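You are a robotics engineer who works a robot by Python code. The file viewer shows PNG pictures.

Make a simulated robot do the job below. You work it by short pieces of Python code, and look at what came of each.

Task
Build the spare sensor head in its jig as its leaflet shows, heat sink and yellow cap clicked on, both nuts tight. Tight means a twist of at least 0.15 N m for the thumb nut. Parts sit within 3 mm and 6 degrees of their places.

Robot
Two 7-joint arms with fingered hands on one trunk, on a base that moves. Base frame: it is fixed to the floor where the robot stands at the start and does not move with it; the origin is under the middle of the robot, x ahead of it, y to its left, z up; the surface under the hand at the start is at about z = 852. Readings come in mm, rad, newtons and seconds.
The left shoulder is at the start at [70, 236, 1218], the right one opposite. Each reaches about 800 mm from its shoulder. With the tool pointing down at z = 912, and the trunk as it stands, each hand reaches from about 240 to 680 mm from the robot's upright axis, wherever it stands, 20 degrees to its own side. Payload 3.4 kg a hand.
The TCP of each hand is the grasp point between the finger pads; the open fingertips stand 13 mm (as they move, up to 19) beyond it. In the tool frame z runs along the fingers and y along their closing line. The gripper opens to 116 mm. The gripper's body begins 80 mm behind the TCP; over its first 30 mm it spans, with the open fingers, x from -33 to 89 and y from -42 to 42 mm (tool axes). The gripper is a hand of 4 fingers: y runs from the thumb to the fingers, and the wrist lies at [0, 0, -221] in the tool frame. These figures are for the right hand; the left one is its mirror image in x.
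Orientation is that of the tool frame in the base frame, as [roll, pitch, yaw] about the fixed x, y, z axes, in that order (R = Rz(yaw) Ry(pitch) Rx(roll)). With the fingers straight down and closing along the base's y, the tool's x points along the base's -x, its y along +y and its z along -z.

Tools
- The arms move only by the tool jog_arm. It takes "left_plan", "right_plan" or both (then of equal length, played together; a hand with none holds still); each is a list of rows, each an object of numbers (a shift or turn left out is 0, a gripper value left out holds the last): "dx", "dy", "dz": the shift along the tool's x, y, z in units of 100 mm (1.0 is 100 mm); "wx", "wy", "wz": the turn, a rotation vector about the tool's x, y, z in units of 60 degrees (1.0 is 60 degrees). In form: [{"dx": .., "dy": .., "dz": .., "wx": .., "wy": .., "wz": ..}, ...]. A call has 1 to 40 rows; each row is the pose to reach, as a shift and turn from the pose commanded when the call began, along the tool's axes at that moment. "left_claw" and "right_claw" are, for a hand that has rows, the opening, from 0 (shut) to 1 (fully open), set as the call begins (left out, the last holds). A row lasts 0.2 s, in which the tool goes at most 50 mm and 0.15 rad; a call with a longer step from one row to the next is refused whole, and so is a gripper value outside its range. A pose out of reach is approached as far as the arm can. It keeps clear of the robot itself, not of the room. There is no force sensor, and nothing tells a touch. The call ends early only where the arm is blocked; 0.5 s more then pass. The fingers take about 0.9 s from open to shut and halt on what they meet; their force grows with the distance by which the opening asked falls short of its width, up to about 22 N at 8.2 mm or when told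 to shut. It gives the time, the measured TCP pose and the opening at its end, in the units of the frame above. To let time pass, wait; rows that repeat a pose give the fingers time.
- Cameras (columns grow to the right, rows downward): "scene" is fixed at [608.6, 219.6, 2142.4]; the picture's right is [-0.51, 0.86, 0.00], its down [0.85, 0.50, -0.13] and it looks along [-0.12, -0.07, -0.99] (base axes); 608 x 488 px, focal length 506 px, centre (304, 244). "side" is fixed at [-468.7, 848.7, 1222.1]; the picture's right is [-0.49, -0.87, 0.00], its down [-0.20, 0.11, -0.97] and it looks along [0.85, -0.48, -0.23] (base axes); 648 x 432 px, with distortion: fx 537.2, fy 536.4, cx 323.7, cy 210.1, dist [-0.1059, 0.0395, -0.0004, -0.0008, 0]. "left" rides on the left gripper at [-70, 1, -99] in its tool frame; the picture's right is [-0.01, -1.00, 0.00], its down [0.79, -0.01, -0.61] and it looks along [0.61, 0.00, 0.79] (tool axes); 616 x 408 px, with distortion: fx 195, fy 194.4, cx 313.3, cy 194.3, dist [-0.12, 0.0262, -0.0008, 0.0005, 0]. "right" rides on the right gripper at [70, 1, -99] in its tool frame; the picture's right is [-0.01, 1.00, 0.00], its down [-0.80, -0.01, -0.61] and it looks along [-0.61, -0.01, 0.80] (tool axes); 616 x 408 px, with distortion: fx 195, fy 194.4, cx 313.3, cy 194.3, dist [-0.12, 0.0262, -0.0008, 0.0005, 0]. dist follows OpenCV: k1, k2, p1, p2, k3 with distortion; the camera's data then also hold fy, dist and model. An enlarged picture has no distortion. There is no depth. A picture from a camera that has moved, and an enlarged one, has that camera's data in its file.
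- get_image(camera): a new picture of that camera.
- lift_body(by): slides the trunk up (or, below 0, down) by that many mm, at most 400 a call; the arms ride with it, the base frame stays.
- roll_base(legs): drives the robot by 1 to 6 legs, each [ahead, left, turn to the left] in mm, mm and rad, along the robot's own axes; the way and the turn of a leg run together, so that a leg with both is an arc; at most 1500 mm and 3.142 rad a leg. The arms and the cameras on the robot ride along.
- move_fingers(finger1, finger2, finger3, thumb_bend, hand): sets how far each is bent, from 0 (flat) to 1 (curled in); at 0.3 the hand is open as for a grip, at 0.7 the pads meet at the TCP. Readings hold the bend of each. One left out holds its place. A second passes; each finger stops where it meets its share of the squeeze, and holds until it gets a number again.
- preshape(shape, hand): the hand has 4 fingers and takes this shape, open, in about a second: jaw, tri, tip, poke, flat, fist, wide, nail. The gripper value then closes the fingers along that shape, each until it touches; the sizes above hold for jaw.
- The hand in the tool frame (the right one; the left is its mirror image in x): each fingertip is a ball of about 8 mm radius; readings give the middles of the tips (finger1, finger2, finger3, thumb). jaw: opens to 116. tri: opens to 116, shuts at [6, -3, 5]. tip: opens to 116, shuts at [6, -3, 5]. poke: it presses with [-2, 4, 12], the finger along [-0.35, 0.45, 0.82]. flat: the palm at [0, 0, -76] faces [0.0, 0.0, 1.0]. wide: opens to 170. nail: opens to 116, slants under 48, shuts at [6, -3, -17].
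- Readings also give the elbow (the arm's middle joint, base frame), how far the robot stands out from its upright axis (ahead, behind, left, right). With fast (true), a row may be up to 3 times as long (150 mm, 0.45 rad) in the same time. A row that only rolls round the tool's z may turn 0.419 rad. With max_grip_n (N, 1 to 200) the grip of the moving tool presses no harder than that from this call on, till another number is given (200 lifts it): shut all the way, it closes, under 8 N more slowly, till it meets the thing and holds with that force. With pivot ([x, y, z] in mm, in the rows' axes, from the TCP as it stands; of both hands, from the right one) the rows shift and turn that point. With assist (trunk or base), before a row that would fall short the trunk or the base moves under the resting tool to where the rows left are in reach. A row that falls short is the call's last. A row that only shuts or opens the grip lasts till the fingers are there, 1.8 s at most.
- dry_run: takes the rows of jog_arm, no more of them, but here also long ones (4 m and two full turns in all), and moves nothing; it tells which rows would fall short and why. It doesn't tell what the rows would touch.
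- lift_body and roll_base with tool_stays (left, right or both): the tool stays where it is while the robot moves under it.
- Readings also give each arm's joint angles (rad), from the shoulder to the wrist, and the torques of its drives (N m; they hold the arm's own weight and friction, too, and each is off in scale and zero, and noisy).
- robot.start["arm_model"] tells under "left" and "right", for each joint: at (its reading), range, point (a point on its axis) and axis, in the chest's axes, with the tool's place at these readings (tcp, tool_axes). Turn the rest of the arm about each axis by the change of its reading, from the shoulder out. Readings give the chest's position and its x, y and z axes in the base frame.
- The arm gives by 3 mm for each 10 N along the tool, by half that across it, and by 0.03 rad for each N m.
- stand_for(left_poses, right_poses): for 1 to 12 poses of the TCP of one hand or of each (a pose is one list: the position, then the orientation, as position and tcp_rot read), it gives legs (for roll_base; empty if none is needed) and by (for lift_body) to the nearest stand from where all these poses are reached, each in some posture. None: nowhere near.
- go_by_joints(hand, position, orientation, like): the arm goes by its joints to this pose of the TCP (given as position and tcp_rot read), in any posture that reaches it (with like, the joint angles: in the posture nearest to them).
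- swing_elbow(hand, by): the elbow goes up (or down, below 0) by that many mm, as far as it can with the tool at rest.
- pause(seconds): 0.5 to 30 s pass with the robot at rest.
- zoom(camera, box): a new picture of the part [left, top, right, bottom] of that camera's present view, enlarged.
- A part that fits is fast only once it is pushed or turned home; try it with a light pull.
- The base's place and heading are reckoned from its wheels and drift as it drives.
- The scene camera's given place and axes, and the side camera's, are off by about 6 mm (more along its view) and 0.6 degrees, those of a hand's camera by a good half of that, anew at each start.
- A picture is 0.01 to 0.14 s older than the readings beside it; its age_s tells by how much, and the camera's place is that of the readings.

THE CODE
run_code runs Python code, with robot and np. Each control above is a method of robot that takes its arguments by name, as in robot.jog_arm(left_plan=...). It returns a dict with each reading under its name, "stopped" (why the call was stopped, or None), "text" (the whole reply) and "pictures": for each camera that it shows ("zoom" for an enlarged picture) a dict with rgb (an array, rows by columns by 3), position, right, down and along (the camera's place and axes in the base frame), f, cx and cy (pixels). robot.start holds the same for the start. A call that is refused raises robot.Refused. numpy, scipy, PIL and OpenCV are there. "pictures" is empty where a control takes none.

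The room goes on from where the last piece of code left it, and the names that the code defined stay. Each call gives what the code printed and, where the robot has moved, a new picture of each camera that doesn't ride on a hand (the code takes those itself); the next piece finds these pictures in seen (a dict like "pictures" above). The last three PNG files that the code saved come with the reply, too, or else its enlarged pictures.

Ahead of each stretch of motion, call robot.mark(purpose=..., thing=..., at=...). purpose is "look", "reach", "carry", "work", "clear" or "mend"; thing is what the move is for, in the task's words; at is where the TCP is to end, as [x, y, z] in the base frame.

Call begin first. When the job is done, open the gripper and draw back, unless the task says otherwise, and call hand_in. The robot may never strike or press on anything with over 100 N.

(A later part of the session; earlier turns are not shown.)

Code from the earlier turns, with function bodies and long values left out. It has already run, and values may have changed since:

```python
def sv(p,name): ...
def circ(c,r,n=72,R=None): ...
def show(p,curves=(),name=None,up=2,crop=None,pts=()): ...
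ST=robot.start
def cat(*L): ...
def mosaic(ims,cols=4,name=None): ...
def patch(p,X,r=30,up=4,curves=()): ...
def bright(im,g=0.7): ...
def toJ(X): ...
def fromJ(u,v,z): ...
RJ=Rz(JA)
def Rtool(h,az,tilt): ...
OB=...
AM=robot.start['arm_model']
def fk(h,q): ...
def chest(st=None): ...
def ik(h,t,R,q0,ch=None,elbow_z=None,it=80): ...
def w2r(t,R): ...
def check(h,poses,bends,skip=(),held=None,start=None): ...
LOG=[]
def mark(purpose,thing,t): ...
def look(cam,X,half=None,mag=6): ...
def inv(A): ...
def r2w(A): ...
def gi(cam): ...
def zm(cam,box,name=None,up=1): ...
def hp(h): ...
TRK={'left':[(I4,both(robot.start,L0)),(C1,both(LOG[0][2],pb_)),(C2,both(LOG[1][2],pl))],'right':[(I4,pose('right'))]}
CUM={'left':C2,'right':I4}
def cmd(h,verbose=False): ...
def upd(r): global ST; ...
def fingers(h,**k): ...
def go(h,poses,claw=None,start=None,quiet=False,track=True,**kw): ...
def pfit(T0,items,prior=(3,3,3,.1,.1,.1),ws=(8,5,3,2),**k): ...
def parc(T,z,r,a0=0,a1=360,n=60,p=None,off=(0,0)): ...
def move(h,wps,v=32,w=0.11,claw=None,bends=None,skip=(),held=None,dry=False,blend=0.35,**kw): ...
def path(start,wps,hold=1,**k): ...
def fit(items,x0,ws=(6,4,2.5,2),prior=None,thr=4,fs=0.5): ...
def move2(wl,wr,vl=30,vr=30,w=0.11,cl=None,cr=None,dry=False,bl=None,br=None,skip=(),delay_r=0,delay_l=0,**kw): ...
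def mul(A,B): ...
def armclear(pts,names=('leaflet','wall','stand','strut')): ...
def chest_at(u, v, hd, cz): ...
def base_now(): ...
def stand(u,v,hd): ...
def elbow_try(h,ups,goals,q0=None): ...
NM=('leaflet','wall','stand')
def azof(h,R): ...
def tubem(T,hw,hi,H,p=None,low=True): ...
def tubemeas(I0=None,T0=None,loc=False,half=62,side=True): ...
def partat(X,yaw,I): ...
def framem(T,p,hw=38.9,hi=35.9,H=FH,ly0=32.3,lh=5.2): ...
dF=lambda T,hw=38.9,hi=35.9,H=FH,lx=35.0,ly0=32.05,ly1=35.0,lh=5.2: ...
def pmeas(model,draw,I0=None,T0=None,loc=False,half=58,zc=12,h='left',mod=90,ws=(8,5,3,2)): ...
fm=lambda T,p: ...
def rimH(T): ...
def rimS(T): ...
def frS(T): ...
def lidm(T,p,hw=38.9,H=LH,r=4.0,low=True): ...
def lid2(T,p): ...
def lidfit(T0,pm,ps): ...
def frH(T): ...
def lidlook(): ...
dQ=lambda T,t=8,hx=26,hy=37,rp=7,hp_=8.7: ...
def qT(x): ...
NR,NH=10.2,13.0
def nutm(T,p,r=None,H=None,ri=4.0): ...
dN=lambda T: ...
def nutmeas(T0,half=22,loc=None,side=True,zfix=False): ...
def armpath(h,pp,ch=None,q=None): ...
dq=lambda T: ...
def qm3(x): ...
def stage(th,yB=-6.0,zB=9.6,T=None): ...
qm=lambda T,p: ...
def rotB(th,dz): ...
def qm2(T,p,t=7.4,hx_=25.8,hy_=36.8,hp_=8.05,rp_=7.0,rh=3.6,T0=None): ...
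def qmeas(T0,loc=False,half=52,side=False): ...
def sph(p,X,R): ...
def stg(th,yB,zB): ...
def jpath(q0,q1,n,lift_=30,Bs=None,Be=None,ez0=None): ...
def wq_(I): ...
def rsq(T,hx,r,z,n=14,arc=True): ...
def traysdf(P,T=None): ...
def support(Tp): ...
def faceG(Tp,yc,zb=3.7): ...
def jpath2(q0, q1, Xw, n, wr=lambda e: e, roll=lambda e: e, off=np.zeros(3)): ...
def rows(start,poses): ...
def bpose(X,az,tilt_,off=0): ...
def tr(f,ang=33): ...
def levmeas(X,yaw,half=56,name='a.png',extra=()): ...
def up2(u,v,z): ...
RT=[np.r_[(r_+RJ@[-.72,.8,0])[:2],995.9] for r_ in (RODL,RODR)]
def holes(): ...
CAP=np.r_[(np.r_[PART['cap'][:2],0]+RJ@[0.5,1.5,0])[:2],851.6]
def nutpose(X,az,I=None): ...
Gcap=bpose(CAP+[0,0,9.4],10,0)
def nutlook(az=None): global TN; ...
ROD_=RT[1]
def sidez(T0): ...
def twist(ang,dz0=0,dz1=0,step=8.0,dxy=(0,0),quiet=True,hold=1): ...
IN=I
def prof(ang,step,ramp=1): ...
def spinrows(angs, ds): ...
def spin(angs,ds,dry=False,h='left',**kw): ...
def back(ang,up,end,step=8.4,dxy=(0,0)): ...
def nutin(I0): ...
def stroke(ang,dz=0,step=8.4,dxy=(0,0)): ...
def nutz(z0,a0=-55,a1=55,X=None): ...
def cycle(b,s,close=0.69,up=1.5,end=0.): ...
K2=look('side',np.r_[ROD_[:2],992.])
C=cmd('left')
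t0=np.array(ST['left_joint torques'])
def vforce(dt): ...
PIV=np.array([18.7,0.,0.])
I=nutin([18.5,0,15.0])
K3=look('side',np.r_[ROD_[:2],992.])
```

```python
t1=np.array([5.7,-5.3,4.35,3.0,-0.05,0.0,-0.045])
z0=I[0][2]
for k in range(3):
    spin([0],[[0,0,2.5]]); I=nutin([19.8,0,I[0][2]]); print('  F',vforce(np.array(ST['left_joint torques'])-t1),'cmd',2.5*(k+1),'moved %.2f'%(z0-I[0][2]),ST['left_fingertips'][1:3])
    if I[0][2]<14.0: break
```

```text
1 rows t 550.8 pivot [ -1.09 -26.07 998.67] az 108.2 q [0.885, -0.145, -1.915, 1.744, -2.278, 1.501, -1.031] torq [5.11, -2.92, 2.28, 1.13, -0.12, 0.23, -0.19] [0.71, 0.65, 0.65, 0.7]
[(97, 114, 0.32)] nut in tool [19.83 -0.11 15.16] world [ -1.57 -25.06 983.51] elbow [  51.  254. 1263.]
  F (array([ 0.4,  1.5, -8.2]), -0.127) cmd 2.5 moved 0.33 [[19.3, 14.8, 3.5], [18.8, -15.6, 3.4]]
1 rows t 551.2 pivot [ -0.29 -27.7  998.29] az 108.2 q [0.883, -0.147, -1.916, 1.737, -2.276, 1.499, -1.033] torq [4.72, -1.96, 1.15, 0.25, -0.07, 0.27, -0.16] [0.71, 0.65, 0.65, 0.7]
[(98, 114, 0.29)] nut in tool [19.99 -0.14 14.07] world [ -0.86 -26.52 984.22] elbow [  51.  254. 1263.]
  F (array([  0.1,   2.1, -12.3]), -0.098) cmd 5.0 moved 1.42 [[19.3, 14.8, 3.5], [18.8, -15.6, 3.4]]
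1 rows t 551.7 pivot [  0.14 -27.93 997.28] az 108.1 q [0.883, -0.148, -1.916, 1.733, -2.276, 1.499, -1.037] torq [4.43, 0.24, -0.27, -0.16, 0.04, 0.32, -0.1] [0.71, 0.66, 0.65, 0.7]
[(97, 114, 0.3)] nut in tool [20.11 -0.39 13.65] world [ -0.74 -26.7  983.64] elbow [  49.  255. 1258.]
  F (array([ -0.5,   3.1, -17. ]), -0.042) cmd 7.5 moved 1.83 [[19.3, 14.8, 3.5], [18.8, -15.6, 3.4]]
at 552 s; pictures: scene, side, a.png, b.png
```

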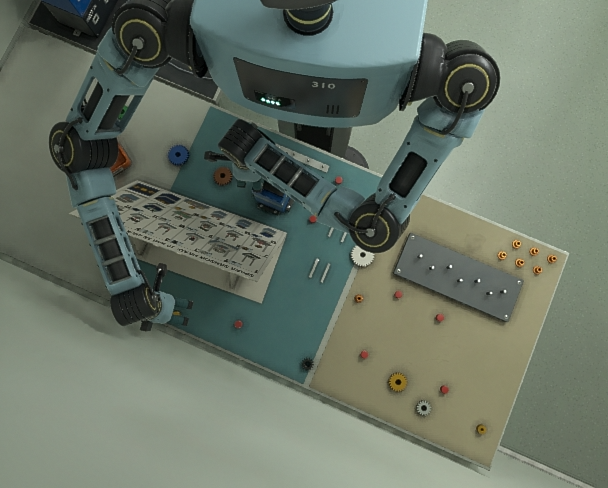

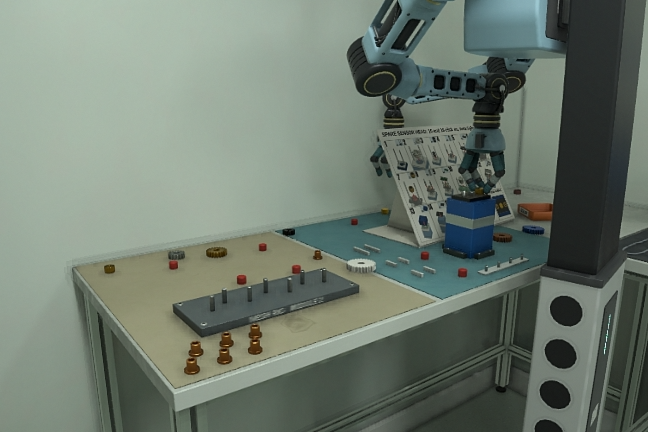

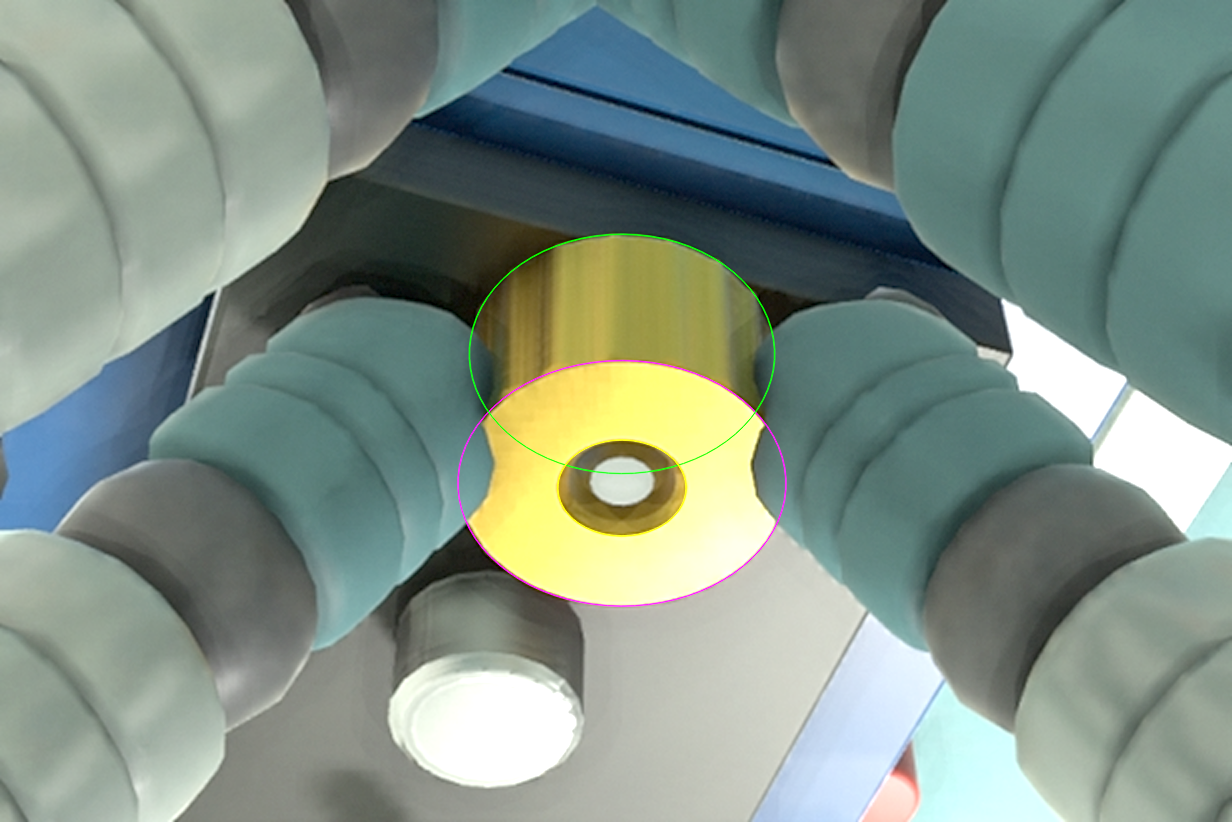

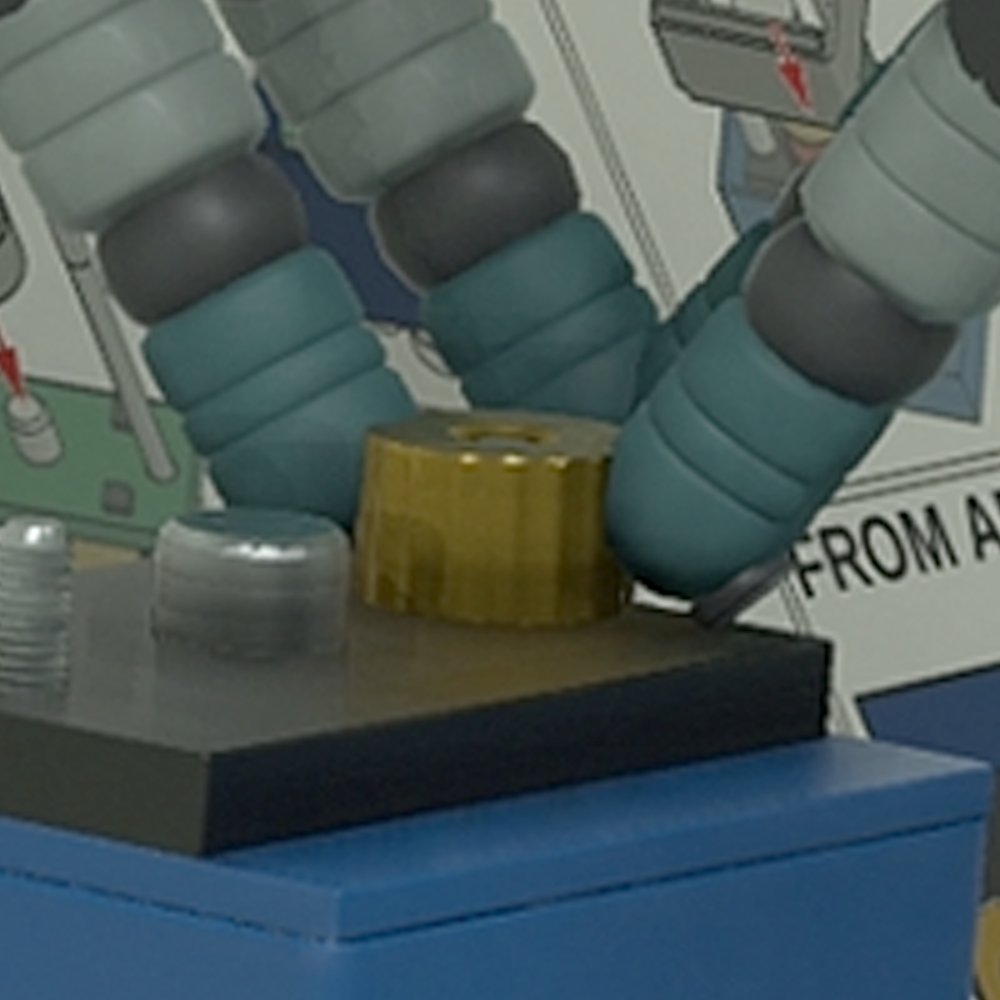

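```python
spin([0,0],[[0,0,-3.5],[0,0,-6.5]])
print(OB.keys())
for h,p,s in LOG:
    if s['right_shape']=='nail' and s['right_grip_width']<20: print(s['right_fingertips'],s['right_grip_width']); break
```

```text
2 rows t 552.3 pivot [  0.67 -26.37 999.08] az 108.2 q [0.887, -0.143, -1.916, 1.745, -2.274, 1.499, -1.031] torq [6.36, -2.62, 2.96, 2.08, 0.05, 0.77, -0.07] [0.71, 0.66, 0.65, 0.7]
dict_keys(['rodL', 'rodR', 'table', 'wall', 'leaflet', 'stand', 'base', 'jigbars', 'rig', 'ring', 'lens', 'nut2', 'cap', 'o0', 'o1', 'o2', 'o3', 'o4', 'o5', 'o6', 'o7', 'o8', 'o9', 'o10', 'o11', 'o12', 'o13', 'o14', 'spL', 'spR', 'mount', 'red', 'brass', 'sp2', 'sp3', 'pcb', 'pin', 'sink', 'tubeJ', 'tray', 'plate'])
[[19.0, 4.9, -17.6], [-18.7, 5.6, -17.9], [-19.3, -5.5, -17.6], [19.3, -4.2, -16.6]] 0.0
at 552 s; pictures: scene, side
```

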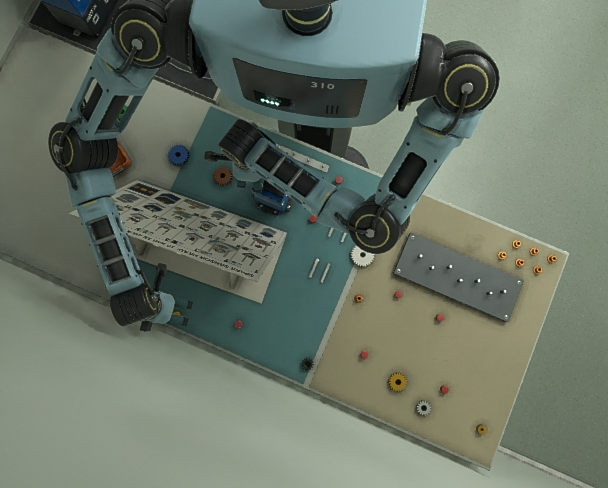

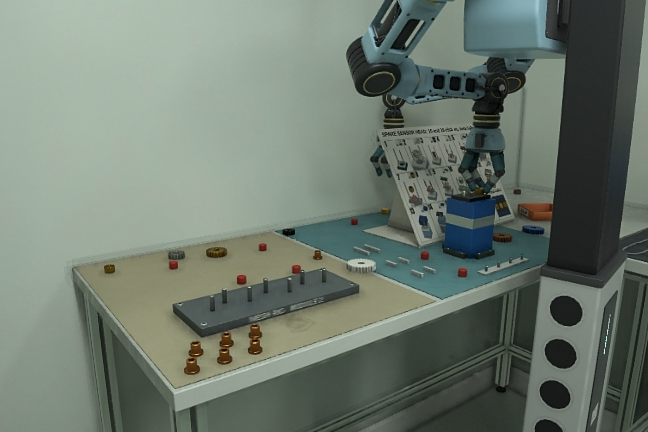

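```python
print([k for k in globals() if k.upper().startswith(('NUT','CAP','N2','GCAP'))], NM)
for k in [k for k in globals() if k.upper().startswith(('NUT','CAP','N2','GCAP'))]:
    v=globals()[k]
    if isinstance(v,np.ndarray) and v.shape==(3,): print(k,toJ(v))
print(AM['left']['range'],AM['right']['range'])
p=zm('scene',fromJ(340,704,858),half=40) if False else look('scene',fromJ(340,704,858))
sv(bright(p['rgb']),'a.png')
p=look('right',CAP+[0,0,6],half=60); show(p,[circ(CAP+[0,0,13],10.5),circ(CAP,10.5)],name='b.png')
```

```text
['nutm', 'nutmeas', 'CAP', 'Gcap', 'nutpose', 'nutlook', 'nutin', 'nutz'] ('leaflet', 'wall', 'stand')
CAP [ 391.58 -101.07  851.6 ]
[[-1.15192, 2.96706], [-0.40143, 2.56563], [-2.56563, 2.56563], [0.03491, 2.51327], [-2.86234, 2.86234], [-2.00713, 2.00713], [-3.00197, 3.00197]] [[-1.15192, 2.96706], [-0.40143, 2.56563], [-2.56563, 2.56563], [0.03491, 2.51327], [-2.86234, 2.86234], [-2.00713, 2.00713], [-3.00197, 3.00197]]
at 552 s; pictures: a.png, b.png
```

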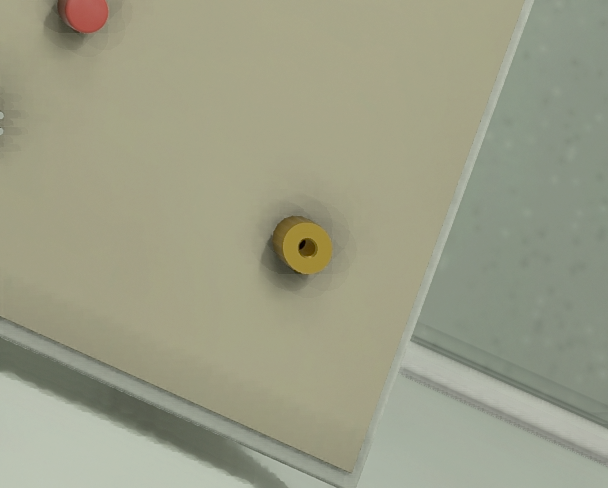

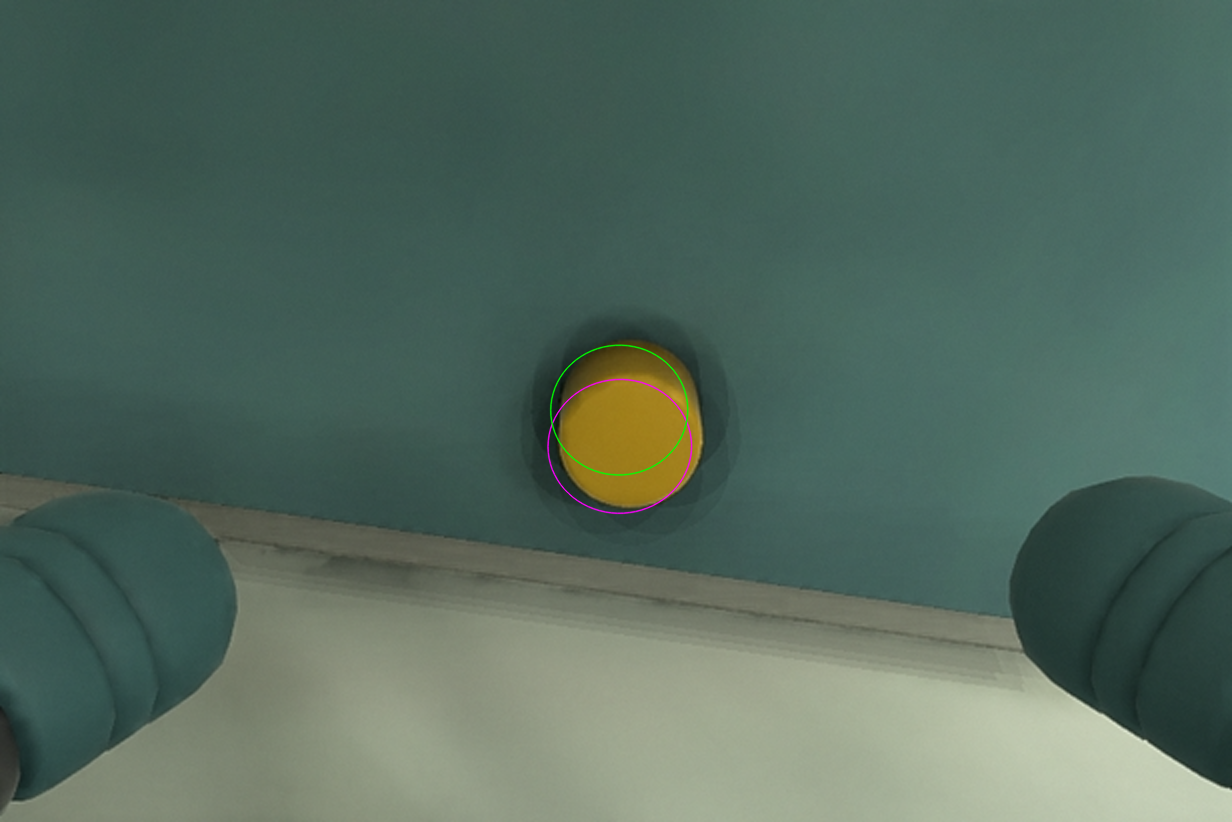

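```python
ps=look('scene',fromJ(340,704,858)); 
T=pfit((fromJ(340,704,851.6),RJ),[(ps,lambda T:cat(parc(T,NH,NR,n=30),parc(T,NH,4.0,n=12)))],prior=(4,4,.01,.001,.001,.001),ws=(10,6,3,2),thr=2); N2=T[0]; print('nut2',toJ(N2),fit.info)
INg=(np.array([18.9,0,15.6]),IN[1])
for SB in [(-175,202,-20),(-175,225,-20),(-175,225,-10),(-175,240,-15)]:
    ch=chest_at(*SB,1435); print(SB)
    q=np.array([0.8,0.6,-1.0,1.4,-1.9,1.5,0.8])
    for nm,g in [('nut2 az%d'%a,nutpose(N2,a,INg)) for a in (0,30)]+[('rodL az%d'%a,nutpose(np.r_[RT[0][:2],990],a,INg)) for a in (323,270,217)]+[('rodR az%d'%a,nutpose(np.r_[RT[1][:2],990],a,INg)) for a in (140,90,40)]:
        for ez in (1300,):
            qq,e,pts=ik('left',*w2r(*g),q if 'nut2' in nm else np.array([0.8,0.1,-1.8,1.8,-2.3,1.5,2.0 if 'rodL' in nm else -1]),ch,elbow_z=ez)
            print('   ',nm,qq.round(2),round(e,1),toJ(r2w((pts[3],np.eye(3)))[0]).round(0),armclear(pts,NM))
    for a in (90,270):
        g=bpose(fromJ(-0.4,1.2,994),a,0)
        qq,e,pts=ik('right',*w2r(*g),np.array([0.8,0.6,-1.0,2.0,-2.2,1.5,0.8 if a==90 else -2]),ch,elbow_z=1280); print('    cap az',a,qq.round(2),round(e,1),toJ(r2w((pts[3],np.eye(3)))[0]).round(0),armclear(pts,NM))
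```

```text
nut2 [340.51 703.59 851.6 ] [(41, 42, 0.39)]
(-175, 202, -20)
    nut2 az0 [ 0.75  0.88 -2.45  0.3   0.    0.79  0.86] 1.7 [ 142.  548. 1283.] [(245, 'wall'), (77, 'wall')]
    nut2 az30 [ 0.82  0.9  -2.5   0.39 -0.01  0.74  1.4 ] 0.4 [ 150.  549. 1293.] [(237, 'wall'), (73, 'wall')]
    rodL az323 [ 1.08 -0.09 -1.94  1.74 -2.12  1.38  2.98] 27.6 [ 170.  270. 1299.] [(215, 'leaflet'), (180, 'leaflet')]
    rodL az270 [ 1.09 -0.04 -1.92  1.77 -2.12  1.38  2.3 ] 0.0 [ 178.  283. 1300.] [(209, 'wall'), (176, 'leaflet')]
    rodL az217 [ 1.08 -0.03 -1.9   1.73 -2.11  1.38  1.32] 0.0 [ 179.  285. 1300.] [(208, 'wall'), (168, 'leaflet')]
    rodR az140 [ 1.04 -0.28 -1.83  1.35 -2.05  1.37 -0.18] 0.0 [ 138.  230. 1300.] [(198, 'leaflet'), (169, 'leaflet')]
    rodR az90 [ 1.03 -0.32 -1.85  1.32 -2.05  1.37 -1.03] 0.0 [ 128.  221. 1300.] [(197, 'leaflet'), (176, 'leaflet')]
    rodR az40 [ 1.03 -0.33 -1.87  1.36 -2.05  1.37 -1.85] 0.0 [ 128.  220. 1300.] [(197, 'leaflet'), (180, 'leaflet')]
    cap az 90 [ 0.59  0.92 -1.49  2.3  -2.48  1.45  1.06] 0.0 [-161. -270. 1280.] [(388, 'leaflet'), (214, 'leaflet')]
    cap az 270 [ 0.78  0.78 -1.71  2.28 -2.46  1.45 -1.89] 0.0 [-112. -257. 1280.] [(345, 'leaflet'), (211, 'leaflet')]
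(-175, 225, -20)
    nut2 az0 [ 0.55  1.05 -1.47  0.58 -1.06  0.76  1.2 ] 0.0 [ 127.  601. 1300.] [(260, 'wall'), (75, 'wall')]
    nut2 az30 [ 0.5   1.06 -1.34  0.63 -1.19  0.77  1.8 ] 0.0 [ 123.  605. 1300.] [(264, 'wall'), (73, 'wall')]
    rodL az323 [ 1.07 -0.16 -1.92  1.64 -2.09  1.38  2.98] 23.3 [ 160.  278. 1300.] [(223, 'leaflet'), (185, 'leaflet')]
    rodL az270 [ 1.08 -0.11 -1.9   1.67 -2.1   1.38  2.26] 0.0 [ 169.  290. 1300.] [(218, 'wall'), (180, 'leaflet')]
    rodL az217 [ 1.07 -0.1  -1.88  1.63 -2.09  1.38  1.28] 0.0 [ 170.  292. 1300.] [(217, 'wall'), (172, 'leaflet')]
    rodR az140 [ 1.01 -0.36 -1.81  1.21 -2.05  1.37 -0.24] 0.0 [ 121.  237. 1300.] [(210, 'leaflet'), (176, 'leaflet')]
    rodR az90 [ 1.   -0.38 -1.82  1.17 -2.05  1.37 -1.1 ] 16.4 [ 115.  233. 1298.] [(209, 'leaflet'), (177, 'leaflet')]
    rodR az40 [ 1.   -0.38 -1.85  1.22 -2.05  1.37 -1.92] 15.5 [ 115.  234. 1298.] [(209, 'leaflet'), (183, 'leaflet')]
    cap az 90 [ 0.43  0.99 -1.3   2.31 -2.48  1.45  0.94] 0.0 [-190. -249. 1280.] [(412, 'leaflet'), (214, 'leaflet')]
    cap az 270 [ 0.67  0.87 -1.59  2.29 -2.47  1.45 -2.  ] 0.0 [-142. -243. 1280.] [(370, 'leaflet'), (211, 'leaflet')]
(-175, 225, -10)
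    nut2 az0 [ 0.94  0.69 -2.55  0.33 -0.16  0.77  1.01] 16.8 [ 124.  574. 1287.] [(263, 'wall'), (76, 'wall')]
    nut2 az30 [ 0.95  0.67 -2.55  0.33 -0.17  0.78  1.56] 17.2 [ 126.  570. 1286.] [(261, 'wall'), (71, 'wall')]
    rodL az323 [ 1.04 -0.31 -1.94  1.52 -2.07  1.37  2.98] 9.1 [ 124.  301. 1300.] [(250, 'leaflet'), (200, 'leaflet')]
    rodL az270 [ 1.05 -0.26 -1.92  1.55 -2.07  1.37  2.12] 0.0 [ 132.  312. 1300.] [(255, 'wall'), (193, 'leaflet')]
    rodL az217 [ 1.05 -0.26 -1.9   1.5  -2.07  1.37  1.14] 0.0 [ 132.  311. 1300.] [(255, 'leaflet'), (183, 'leaflet')]
    rodR az140 [ 0.96 -0.38 -1.85  1.07 -2.06  1.38 -0.38] 101.0 [ 102.  285. 1289.] [(241, 'leaflet'), (139, 'leaflet')]
    rodR az90 [ 0.95 -0.38 -1.86  1.06 -2.06  1.38 -1.22] 124.4 [ 100.  285. 1286.] [(241, 'leaflet'), (137, 'leaflet')]
    rodR az40 [ 0.95 -0.38 -1.89  1.11 -2.05  1.38 -2.04] 117.7 [ 101.  285. 1287.] [(241, 'leaflet'), (149, 'leaflet')]
    cap az 90 [-0.19  1.05 -0.76  2.41 -2.62  1.46  0.9 ] 0.0 [-197. -243. 1280.] [(417, 'leaflet'), (214, 'leaflet')]
    cap az 270 [ 0.29  1.03 -1.29  2.4  -2.6   1.46 -1.98] 0.0 [-133. -248. 1280.] [(362, 'leaflet'), (211, 'leaflet')]
(-175, 240, -15)
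    nut2 az0 [ 0.72  0.96 -1.63  0.61 -1.13  0.76  1.3 ] 0.0 [ 118.  620. 1300.] [(269, 'wall'), (75, 'wall')]
    nut2 az30 [ 0.7   0.97 -1.56  0.65 -1.22  0.77  1.88] 0.0 [ 117.  621. 1300.] [(270, 'wall'), (73, 'wall')]
    rodL az323 [ 1.05 -0.28 -1.92  1.51 -2.07  1.37  2.98] 13.1 [ 134.  295. 1300.] [(242, 'leaflet'), (196, 'leaflet')]
    rodL az270 [ 1.06 -0.23 -1.9   1.54 -2.07  1.37  2.16] 0.0 [ 143.  306. 1300.] [(244, 'wall'), (189, 'leaflet')]
    rodL az217 [ 1.06 -0.23 -1.88  1.49 -2.06  1.37  1.18] 0.0 [ 143.  306. 1300.] [(244, 'wall'), (180, 'leaflet')]
    rodR az140 [ 0.96 -0.38 -1.81  1.04 -2.07  1.38 -0.36] 84.1 [ 108.  275. 1291.] [(233, 'leaflet'), (146, 'leaflet')]
    rodR az90 [ 0.95 -0.38 -1.82  1.02 -2.07  1.38 -1.21] 109.7 [ 106.  275. 1288.] [(233, 'leaflet'), (142, 'leaflet')]
    rodR az40 [ 0.96 -0.38 -1.85  1.08 -2.06  1.38 -2.02] 103.7 [ 106.  276. 1289.] [(233, 'leaflet'), (153, 'leaflet')]
    cap az 90 [ 0.02  1.05 -0.9   2.36 -2.55  1.45  0.85] 0.0 [-210. -231. 1280.] [(428, 'leaflet'), (214, 'leaflet')]
    cap az 270 [ 0.39  1.   -1.33  2.36 -2.54  1.45 -2.07] 0.0 [-157. -234. 1280.] [(383, 'leaflet'), (211, 'leaflet')]
at 552 s; pictures: 1676_zoom.png
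```

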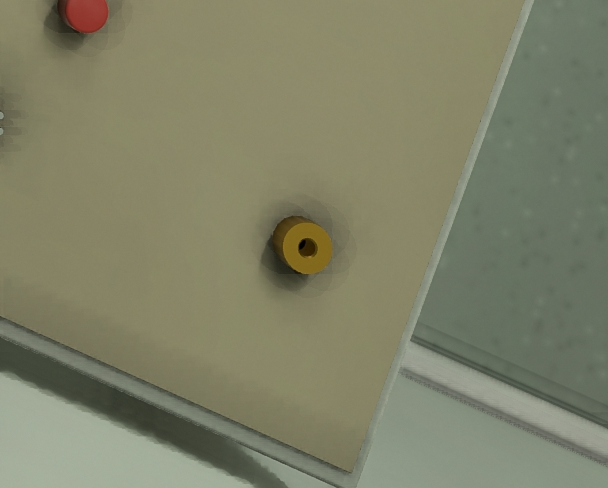

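```python
for SB in [(-175,215,-27),(-170,218,-25),(-175,222,-30)]:
    ch=chest_at(*SB,1435); print(SB)
    q=np.array([0.8,0.6,-1.0,1.4,-1.9,1.5,0.8])
    for nm,g in [('nut2 az%d'%a,nutpose(N2,a,INg)) for a in (10,)]+[('rodL az%d'%a,nutpose(np.r_[RT[0][:2],990],a,INg)) for a in (300,)]+[('rodR az%d'%a,nutpose(np.r_[RT[1][:2],990],a,INg)) for a in (90,)]:
        for ez in (1230,1300,):
            qq,e,pts=ik('left',*w2r(*g),q if 'nut2' in nm else np.array([0.8,0.1,-1.8,1.8,-2.3,1.5,2.0 if 'rodL' in nm else -1]),ch,elbow_z=ez)
            print('   ',nm,qq.round(2),round(e,1),toJ(r2w((pts[3],np.eye(3)))[0]).round(0),armclear(pts,NM))
    for a in (90,):
        g=bpose(fromJ(-0.4,1.2,994),a,0)
        qq,e,pts=ik('right',*w2r(*g),np.array([0.8,0.6,-1.0,2.0,-2.2,1.5,0.8 if a==90 else -2]),ch,elbow_z=1280); print('    cap az',a,qq.round(2),round(e,1),toJ(r2w((pts[3],np.eye(3)))[0]).round(0),armclear(pts,NM))
print('cap'); elbow_try('right',[0,40,70,100],[Gcap])
print(check('right',[Gcap],[0.56,0.59,0.59,0.56],skip=('cap',),start=hp('right')))
```

```text
(-175, 215, -27)
    nut2 az10 [ 0.12  0.62  0.88  0.59 -2.84  1.18  1.1 ] 0.1 [ 112.  531. 1230.] [(275, 'wall'), (75, 'wall')]
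    nut2 az10 [ 0.19  1.12 -1.05  0.59 -1.08  0.76  1.3 ] 0.0 [ 135.  584. 1300.] [(252, 'wall'), (75, 'wall')]
    rodL az300 [ 0.73  0.08 -1.64  1.79 -2.41  1.63  2.71] 0.0 [ 151.  303. 1230.] [(207, 'leaflet'), (172, 'leaflet')]
    rodL az300 [ 1.09  0.   -1.92  1.79 -2.13  1.38  2.93] 0.0 [ 192.  261. 1300.] [(195, 'wall'), (170, 'leaflet')]
    rodR az90 [ 0.65 -0.22 -1.45  1.36 -2.52  1.64 -1.19] 0.0 [  96.  243. 1230.] [(184, 'leaflet'), (167, 'leaflet')]
    rodR az90 [ 1.05 -0.24 -1.82  1.36 -2.05  1.37 -0.96] 0.0 [ 147.  211. 1300.] [(185, 'leaflet'), (167, 'leaflet')]
    cap az 90 [ 0.71  0.84 -1.55  2.22 -2.41  1.44  0.96] 0.0 [-186. -252. 1280.] [(409, 'leaflet'), (214, 'leaflet')]
(-170, 218, -25)
    nut2 az10 [ 0.05  0.65  0.62  0.65 -2.62  1.17  1.21] 0.0 [  98.  549. 1230.] [(289, 'wall'), (75, 'wall')]
    nut2 az10 [ 0.18  1.12 -0.96  0.65 -1.23  0.77  1.38] 0.0 [ 128.  598. 1300.] [(259, 'wall'), (75, 'wall')]
    rodL az300 [ 0.73  0.03 -1.65  1.76 -2.41  1.63  2.7 ] 0.0 [ 146.  306. 1230.] [(211, 'leaflet'), (174, 'leaflet')]
    rodL az300 [ 1.08 -0.05 -1.92  1.76 -2.12  1.38  2.91] 0.0 [ 187.  265. 1300.] [(200, 'wall'), (173, 'leaflet')]
    rodR az90 [ 0.62 -0.27 -1.45  1.3  -2.55  1.64 -1.23] 0.0 [  86.  246. 1230.] [(192, 'leaflet'), (172, 'leaflet')]
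    rodR az90 [ 1.03 -0.3  -1.82  1.3  -2.05  1.37 -0.99] 0.0 [ 140.  215. 1300.] [(189, 'leaflet'), (170, 'leaflet')]
    cap az 90 [ 0.63  0.89 -1.49  2.26 -2.44  1.45  0.96] 0.0 [-186. -252. 1280.] [(408, 'leaflet'), (214, 'leaflet')]
(-175, 222, -30)
    nut2 az10 [-0.04  0.65  0.77  0.65 -2.61  1.17  1.18] 0.0 [ 103.  543. 1230.] [(284, 'wall'), (75, 'wall')]
    nut2 az10 [-0.08  1.12 -0.67  0.65 -1.24  0.77  1.35] 0.0 [ 131.  592. 1300.] [(256, 'wall'), (75, 'wall')]
    rodL az300 [ 0.73  0.1  -1.62  1.8  -2.41  1.63  2.74] 0.0 [ 158.  299. 1230.] [(201, 'leaflet'), (168, 'leaflet')]
    rodL az300 [ 1.09  0.03 -1.9   1.8  -2.13  1.38  2.96] 0.0 [ 198.  255. 1300.] [(189, 'wall'), (167, 'leaflet')]
    rodR az90 [ 0.66 -0.19 -1.43  1.37 -2.51  1.64 -1.16] 0.0 [ 104.  240. 1230.] [(178, 'leaflet'), (162, 'leaflet')]
    rodR az90 [ 1.05 -0.21 -1.8   1.37 -2.05  1.37 -0.94] 0.0 [ 154.  207. 1300.] [(180, 'leaflet'), (164, 'leaflet')]
    cap az 90 [ 0.75  0.8  -1.56  2.18 -2.38  1.44  0.91] 0.0 [-198. -242. 1280.] [(418, 'leaflet'), (214, 'leaflet')]
cap
0 [ 0.66  0.63 -0.95  1.32 -2.24  1.39  2.15] 0.0 -1
     [0.66, 0.4, -0.99, 0.83, -2.28, 1.12, 1.98] 0.0 [140.0, -232.0, 1237.0] (-3, 'leaflet')
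40 [ 0.9   0.72 -1.34  1.32 -2.01  1.24  2.25] 0.0 39
     [0.81, 0.46, -1.36, 0.83, -2.01, 1.01, 2.06] 0.0 [159.0, -238.0, 1259.0] (9, 'leaflet')
70 [ 1.09  0.73 -1.64  1.32 -1.85  1.11  2.3 ] 0.0 69
     [0.92, 0.47, -1.64, 0.83, -1.8, 0.92, 2.1] 0.0 [173.0, -236.0, 1276.0] (17, 'leaflet')
100 [ 1.28  0.7  -1.94  1.32 -1.67  0.98  2.33] 0.0 99
     [1.03, 0.45, -1.91, 0.83, -1.58, 0.83, 2.11] 0.0 [185.0, -229.0, 1293.0] (25, 'leaflet')
[(1.0, 'table', 0, [19.0, 28.0, 5.0]), (7.1, 'wall', 0, [0.0, 0.0, -221.0]), (54.7, 'stand', 0, [19.0, 30.0, 2.0]), (60.7, 'leaflet', 0, [0.0, 0.0, -221.0])]
at 552 s; pictures: none, as the robot has not moved
```

```python
SB=(-170,218,-25)
mark('reach','yellow cap',Gcap[0])
upd(robot.swing_elbow(hand='right',by=95)); gi('right'); TRK['right']=[(CUM['right'],hp('right'))]
print(ST['right_elbow'],ST['right_joint angles'],toJ(hp('right')[0]))
fingers('right',finger1=0.55,thumb_bend=0.55,finger2=0.58,finger3=0.58)
p=look('right',CAP+[0,0,6],half=60)
def capm(T,p): return cat(parc(T,0.1,10.5,-70,70,20,p),parc(T,12.3,10.4,110,250,20,p))
TC=pfit((CAP,RJ),[(p,lambda T:capm(T,p))],prior=(4,4,.01,.001,.001,.001),ws=(22,12,6,3),thr=2); print(toJ(TC[0]),fit.info)
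show(p,[circ(TC[0]+[0,0,12.3],10.4),circ(TC[0],10.5)],name='a.png')
```

```text
[609.8, -276.4, 1353.3] [1.23, 0.728, -1.854, 1.344, -1.737, 1.021, 2.334] [ 370.46 -105.12  967.83]
t 555.2 bend [0.6, 0.62, 0.62, 0.55] tips [[19.2, 24.5, 0.0], [-18.8, 21.4, 0.1], [-18.4, -21.0, 0.0], [17.7, -31.0, 5.2]] w 38.5
[390.64 -99.65 851.6 ] [(40, 40, 0.3)]
at 555 s; pictures: scene, side, a.png
```

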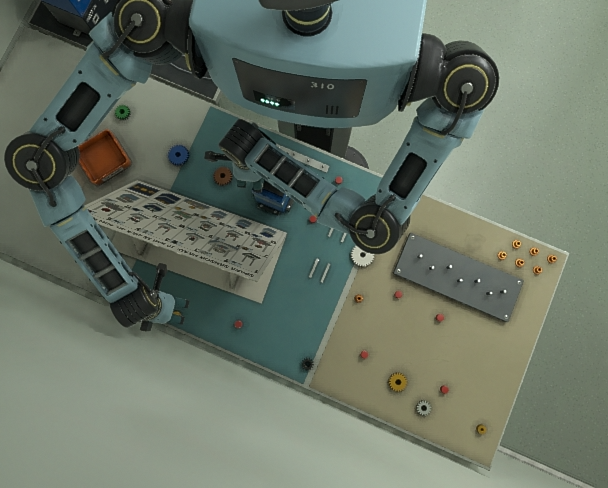

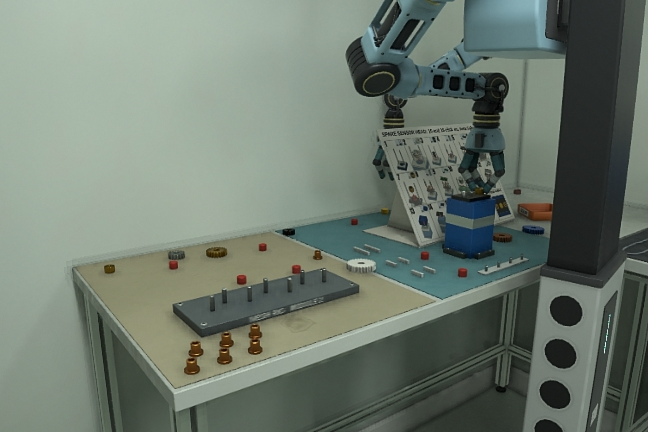

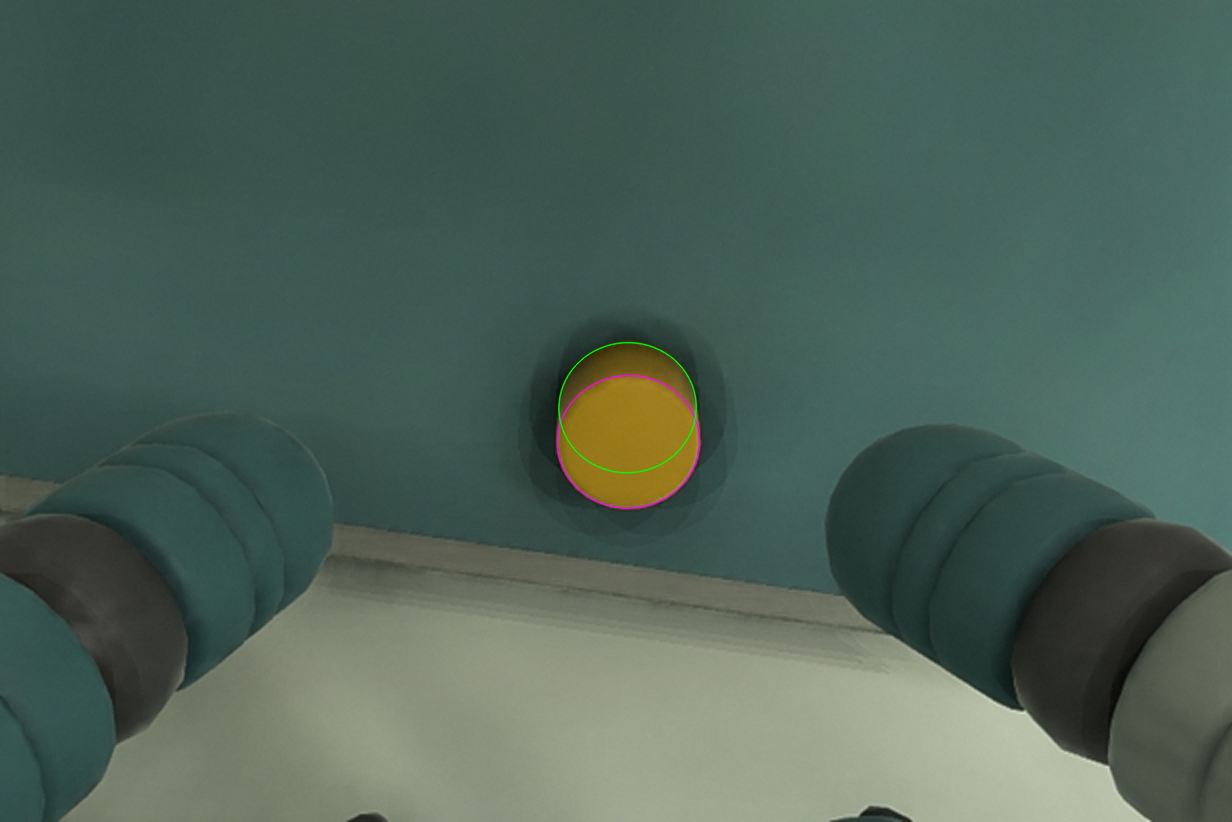

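```python
CAP=TC[0].copy()
SA=base_now(); SBT=stand(*SB)
toA=lambda T:mul(SA,mul(inv(SBT),T))
Gn=nutpose(N2,330,INg); Lh=toA((Gn[0]+[0,0,108],Gn[1])); print(toJ(Lh[0]),azof('left',Lh[1]))
H=hp('left'); print(toJ(H[0]),azof('left',H[1]))
wl=[(H[0]+[0,0,12],H[1]),(H[0]+[0,0,26],Rtool('left',112,0)),(fromJ(45,80,1028),Rtool('left',160,0)),(fromJ(85,290,1010),Rtool('left',230,0)),(fromJ(60,530,990),Rtool('left',300,0)),Lh]
Gcap=bpose(CAP+[0,0,10.0],10,0); wr=[(Gcap[0]+[0,0,22],Gcap[1])]
pl_=path(H,wl,v=30,w=0.142); print(len(pl_)); print(armpath('left',pl_))
move2(wl,wr,vl=30,vr=14,w=0.142,dry=True,bl=[.58]*4,br=[.55,.58,.58,.55],skip=('cap','rodR','plate'))
print(armpath('right',path(hp('right'),wr,v=14)))
```

```text
[-95.47 722.39 975.2 ] 8.809536708556418
[  6.54 -43.63 999.18] 108.08397390757922
37
((179, 'leaflet', 9), array([ 0.48,  1.57, -1.43,  1.14, -1.04,  0.74,  0.82]), array([-208.,  538., 1411.]))
L clear [(12.0, 'tubeJ', 0, [19.0, 25.0, 5.0]), (17.8, 'rodL', 5, [19.0, -25.0, 5.0]), (30.5, 'sink', 0, [19.0, 25.0, 5.0])]
R clear [(8.1, 'wall', 7, [0.0, 0.0, -221.0]), (23.6, 'table', 8, [19.0, 30.0, 5.0]), (36.1, 'leaflet', 0, [89.0, 12.0, -126.0])]
37 hands apart 212 every row is in reach
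left fingertips at the last pose, as now bent (base frame): [[183.0, 683.0, 966.0], [222.0, 685.0, 968.0], [213.0, 714.0, 967.0], [180.0, 693.0, 967.0]]
right fingertips at the last pose, as now bent (base frame): [[739.0, -49.0, 890.0], [776.0, -40.0, 889.0], [788.0, -80.0, 890.0], [755.0, -100.0, 885.0]]
left [ 0.48  1.57 -1.43  1.14 -1.04  0.74  0.82] 0.0 elbow [-208.  538. 1411.]
right [ 1.06  0.53 -1.84  0.97 -1.69  0.89  2.19] 0.0 elbow [ 187. -250. 1303.]
((25, 'wall', 6), array([ 1.06,  0.53, -1.84,  0.97, -1.69,  0.89,  2.19]), array([ 187., -250., 1303.]))
at 555 s; pictures: scene, side
```

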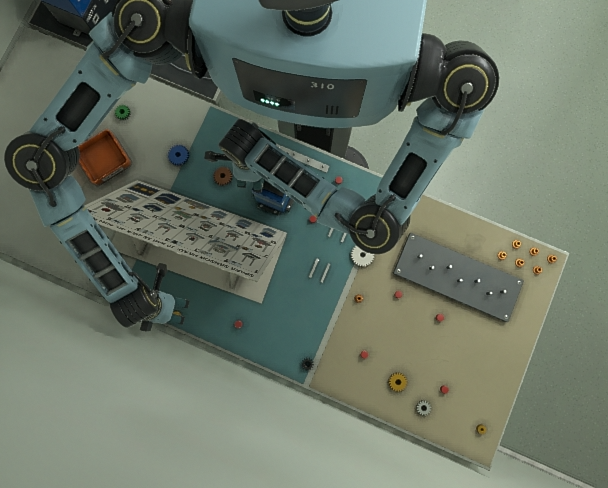

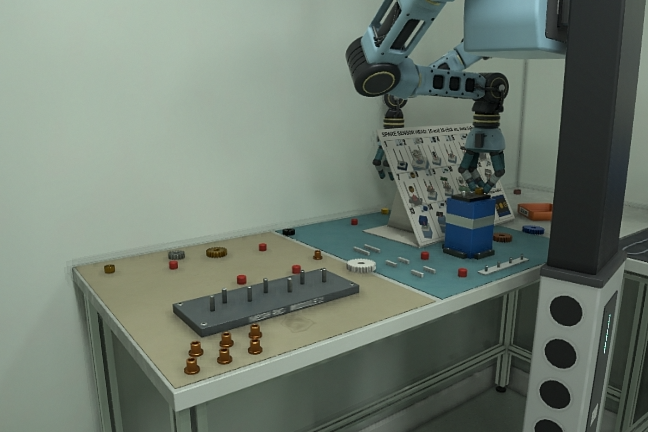

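```python
mark('reach','second brass thumb nut (left hand), yellow cap (right hand)',Lh[0])
move2(wl,wr,vl=30,vr=14,w=0.142,cl=0.3,delay_l=1,delay_r=28)
print(ST['right_fingertips'],ST['right_bend'],ST['left_fingertips'])
p=look('right',CAP+[0,0,6],half=40)
TC=pfit((CAP,RJ),[(p,lambda T:capm(T,p))],prior=(4,4,4,.001,.001,.001),ws=(22,12,6,3),thr=2); print(toJ(TC[0]),fit.info,mul(inv(hp('right')),TC)[0])
show(p,[circ(TC[0]+[0,0,12.3],10.4),circ(TC[0],10.5)],name='a.png')
ps=look('side',fromJ(0,0,990)); sv(bright(ps['rgb']),'b.png')
```

```text
left 38 rows t=564.4 at [-93.81 722.84 972.01] err [ 2.14  1.65 -4.69] mm [-0.41 -0.16  0.01] deg grip 34.4 elbow [-208.  541. 1415.] chest 1435.6 q [ 0.41  1.57 -1.37  1.16 -1.04  0.72  0.83]
right 38 rows t=564.4 at [ 370.52 -102.44  889.32] err [-1.69  0.44  0.31] mm [-0.02  0.03 -0.24] deg grip 44.7 elbow [ 185. -252. 1309.] chest 1435.6 q [ 1.05  0.54 -1.83  0.99 -1.7   0.89  2.2 ]
[[18.2, 29.7, 5.0], [-18.8, 26.9, 4.7], [-18.6, -26.4, 5.5], [17.7, -31.0, 5.2]] [0.55, 0.57, 0.57, 0.55] [[-19.5, 25.8, 5.4], [19.1, 24.6, 4.0], [18.4, -26.1, 5.9], [-19.3, -25.5, 5.2]]
[ 388.29 -100.84  853.96] [(40, 40, 0.29)] [-17.75  -1.42  35.38]
at 564 s; pictures: scene, side, a.png, b.png
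```

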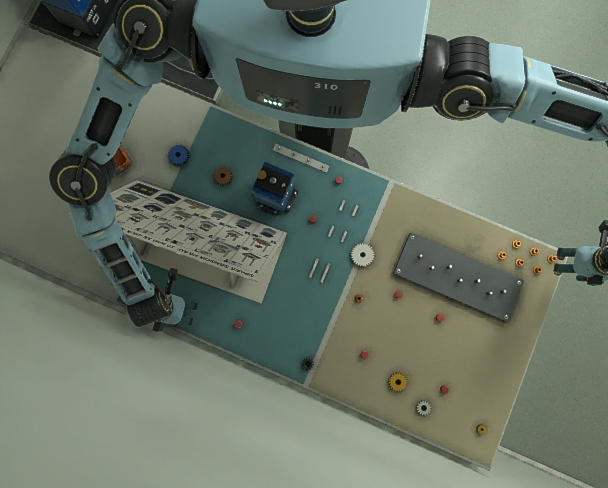

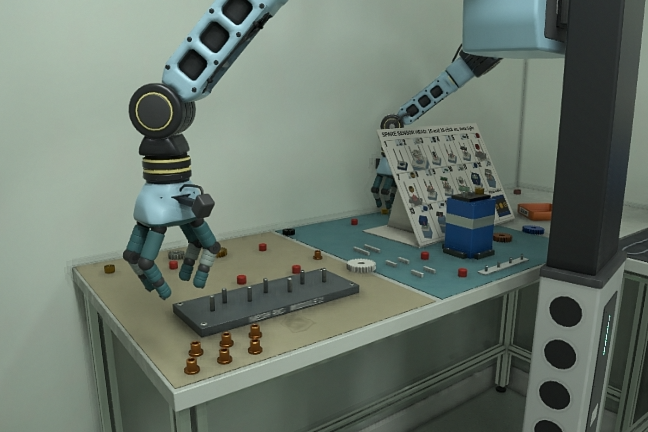

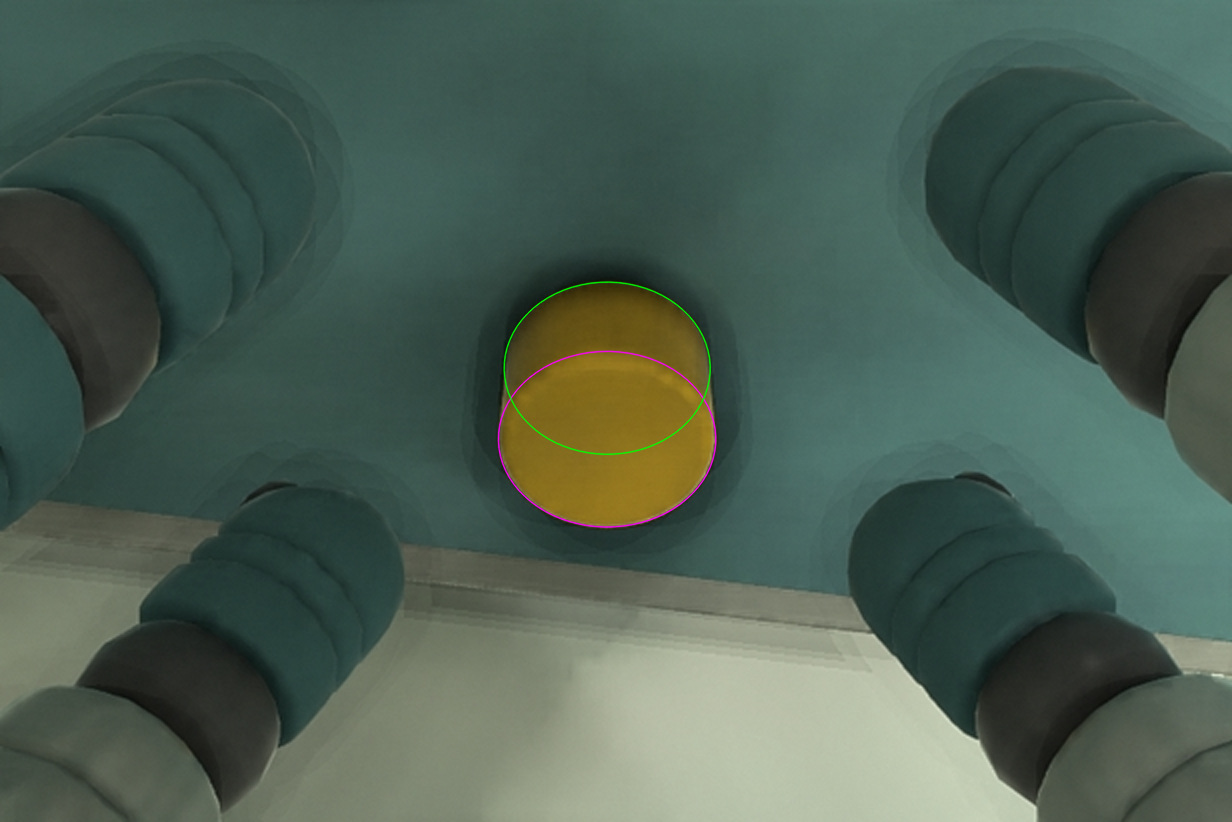

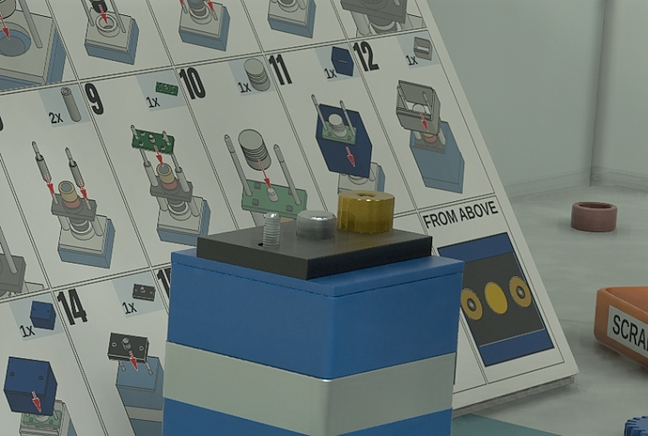

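```python
p=look('right',CAP+[0,0,6],half=40)
def m(x):
    T=(CAP+RJ@[x[0],x[1],0],RJ); return cat(parc(T,0.1,10.5+x[2],-70,70,20,p),parc(T,12.3+x[3],10.4+x[2],110,250,20,p))
x=fit([(p,m)],np.zeros(4),ws=(16,8,4,2),thr=2); print(x,fit.info); CAP2=CAP+RJ@[x[0],x[1],0]; print(toJ(CAP2),mul(inv(hp('right')),(CAP2,RJ))[0])
Gcap=bpose(CAP2+[0,0,11.0],10,0)
pp=move('right',[Gcap],v=8,dry=True,bends=[.55,.58,.58,.55],skip=('cap',)); print(armpath('right',pp))
```

```text
[-1.1  -0.99 -0.04  0.94] [(40, 40, 0.1)]
[ 389.54 -100.64  851.6 ] [-19.02  -1.43  37.73]
clear [(2.6, 'table', 5, [19.0, 30.0, 5.0]), (9.2, 'wall', 4, [0.0, 0.0, -221.0]), (52.7, 'stand', 5, [19.0, 30.0, 5.0]), (57.7, 'leaflet', 0, [0.0, 0.0, -221.0])]
7 every row is in reach [ 0.99  0.47 -1.82  0.85 -1.66  0.86  2.11] 0.0 elbow [ 180. -232. 1290.]
((23, 'leaflet', 5), array([ 0.99,  0.47, -1.82,  0.85, -1.66,  0.86,  2.11]), array([ 180., -232., 1290.]))
at 564 s; pictures: scene, side, 1692_zoom.png
```

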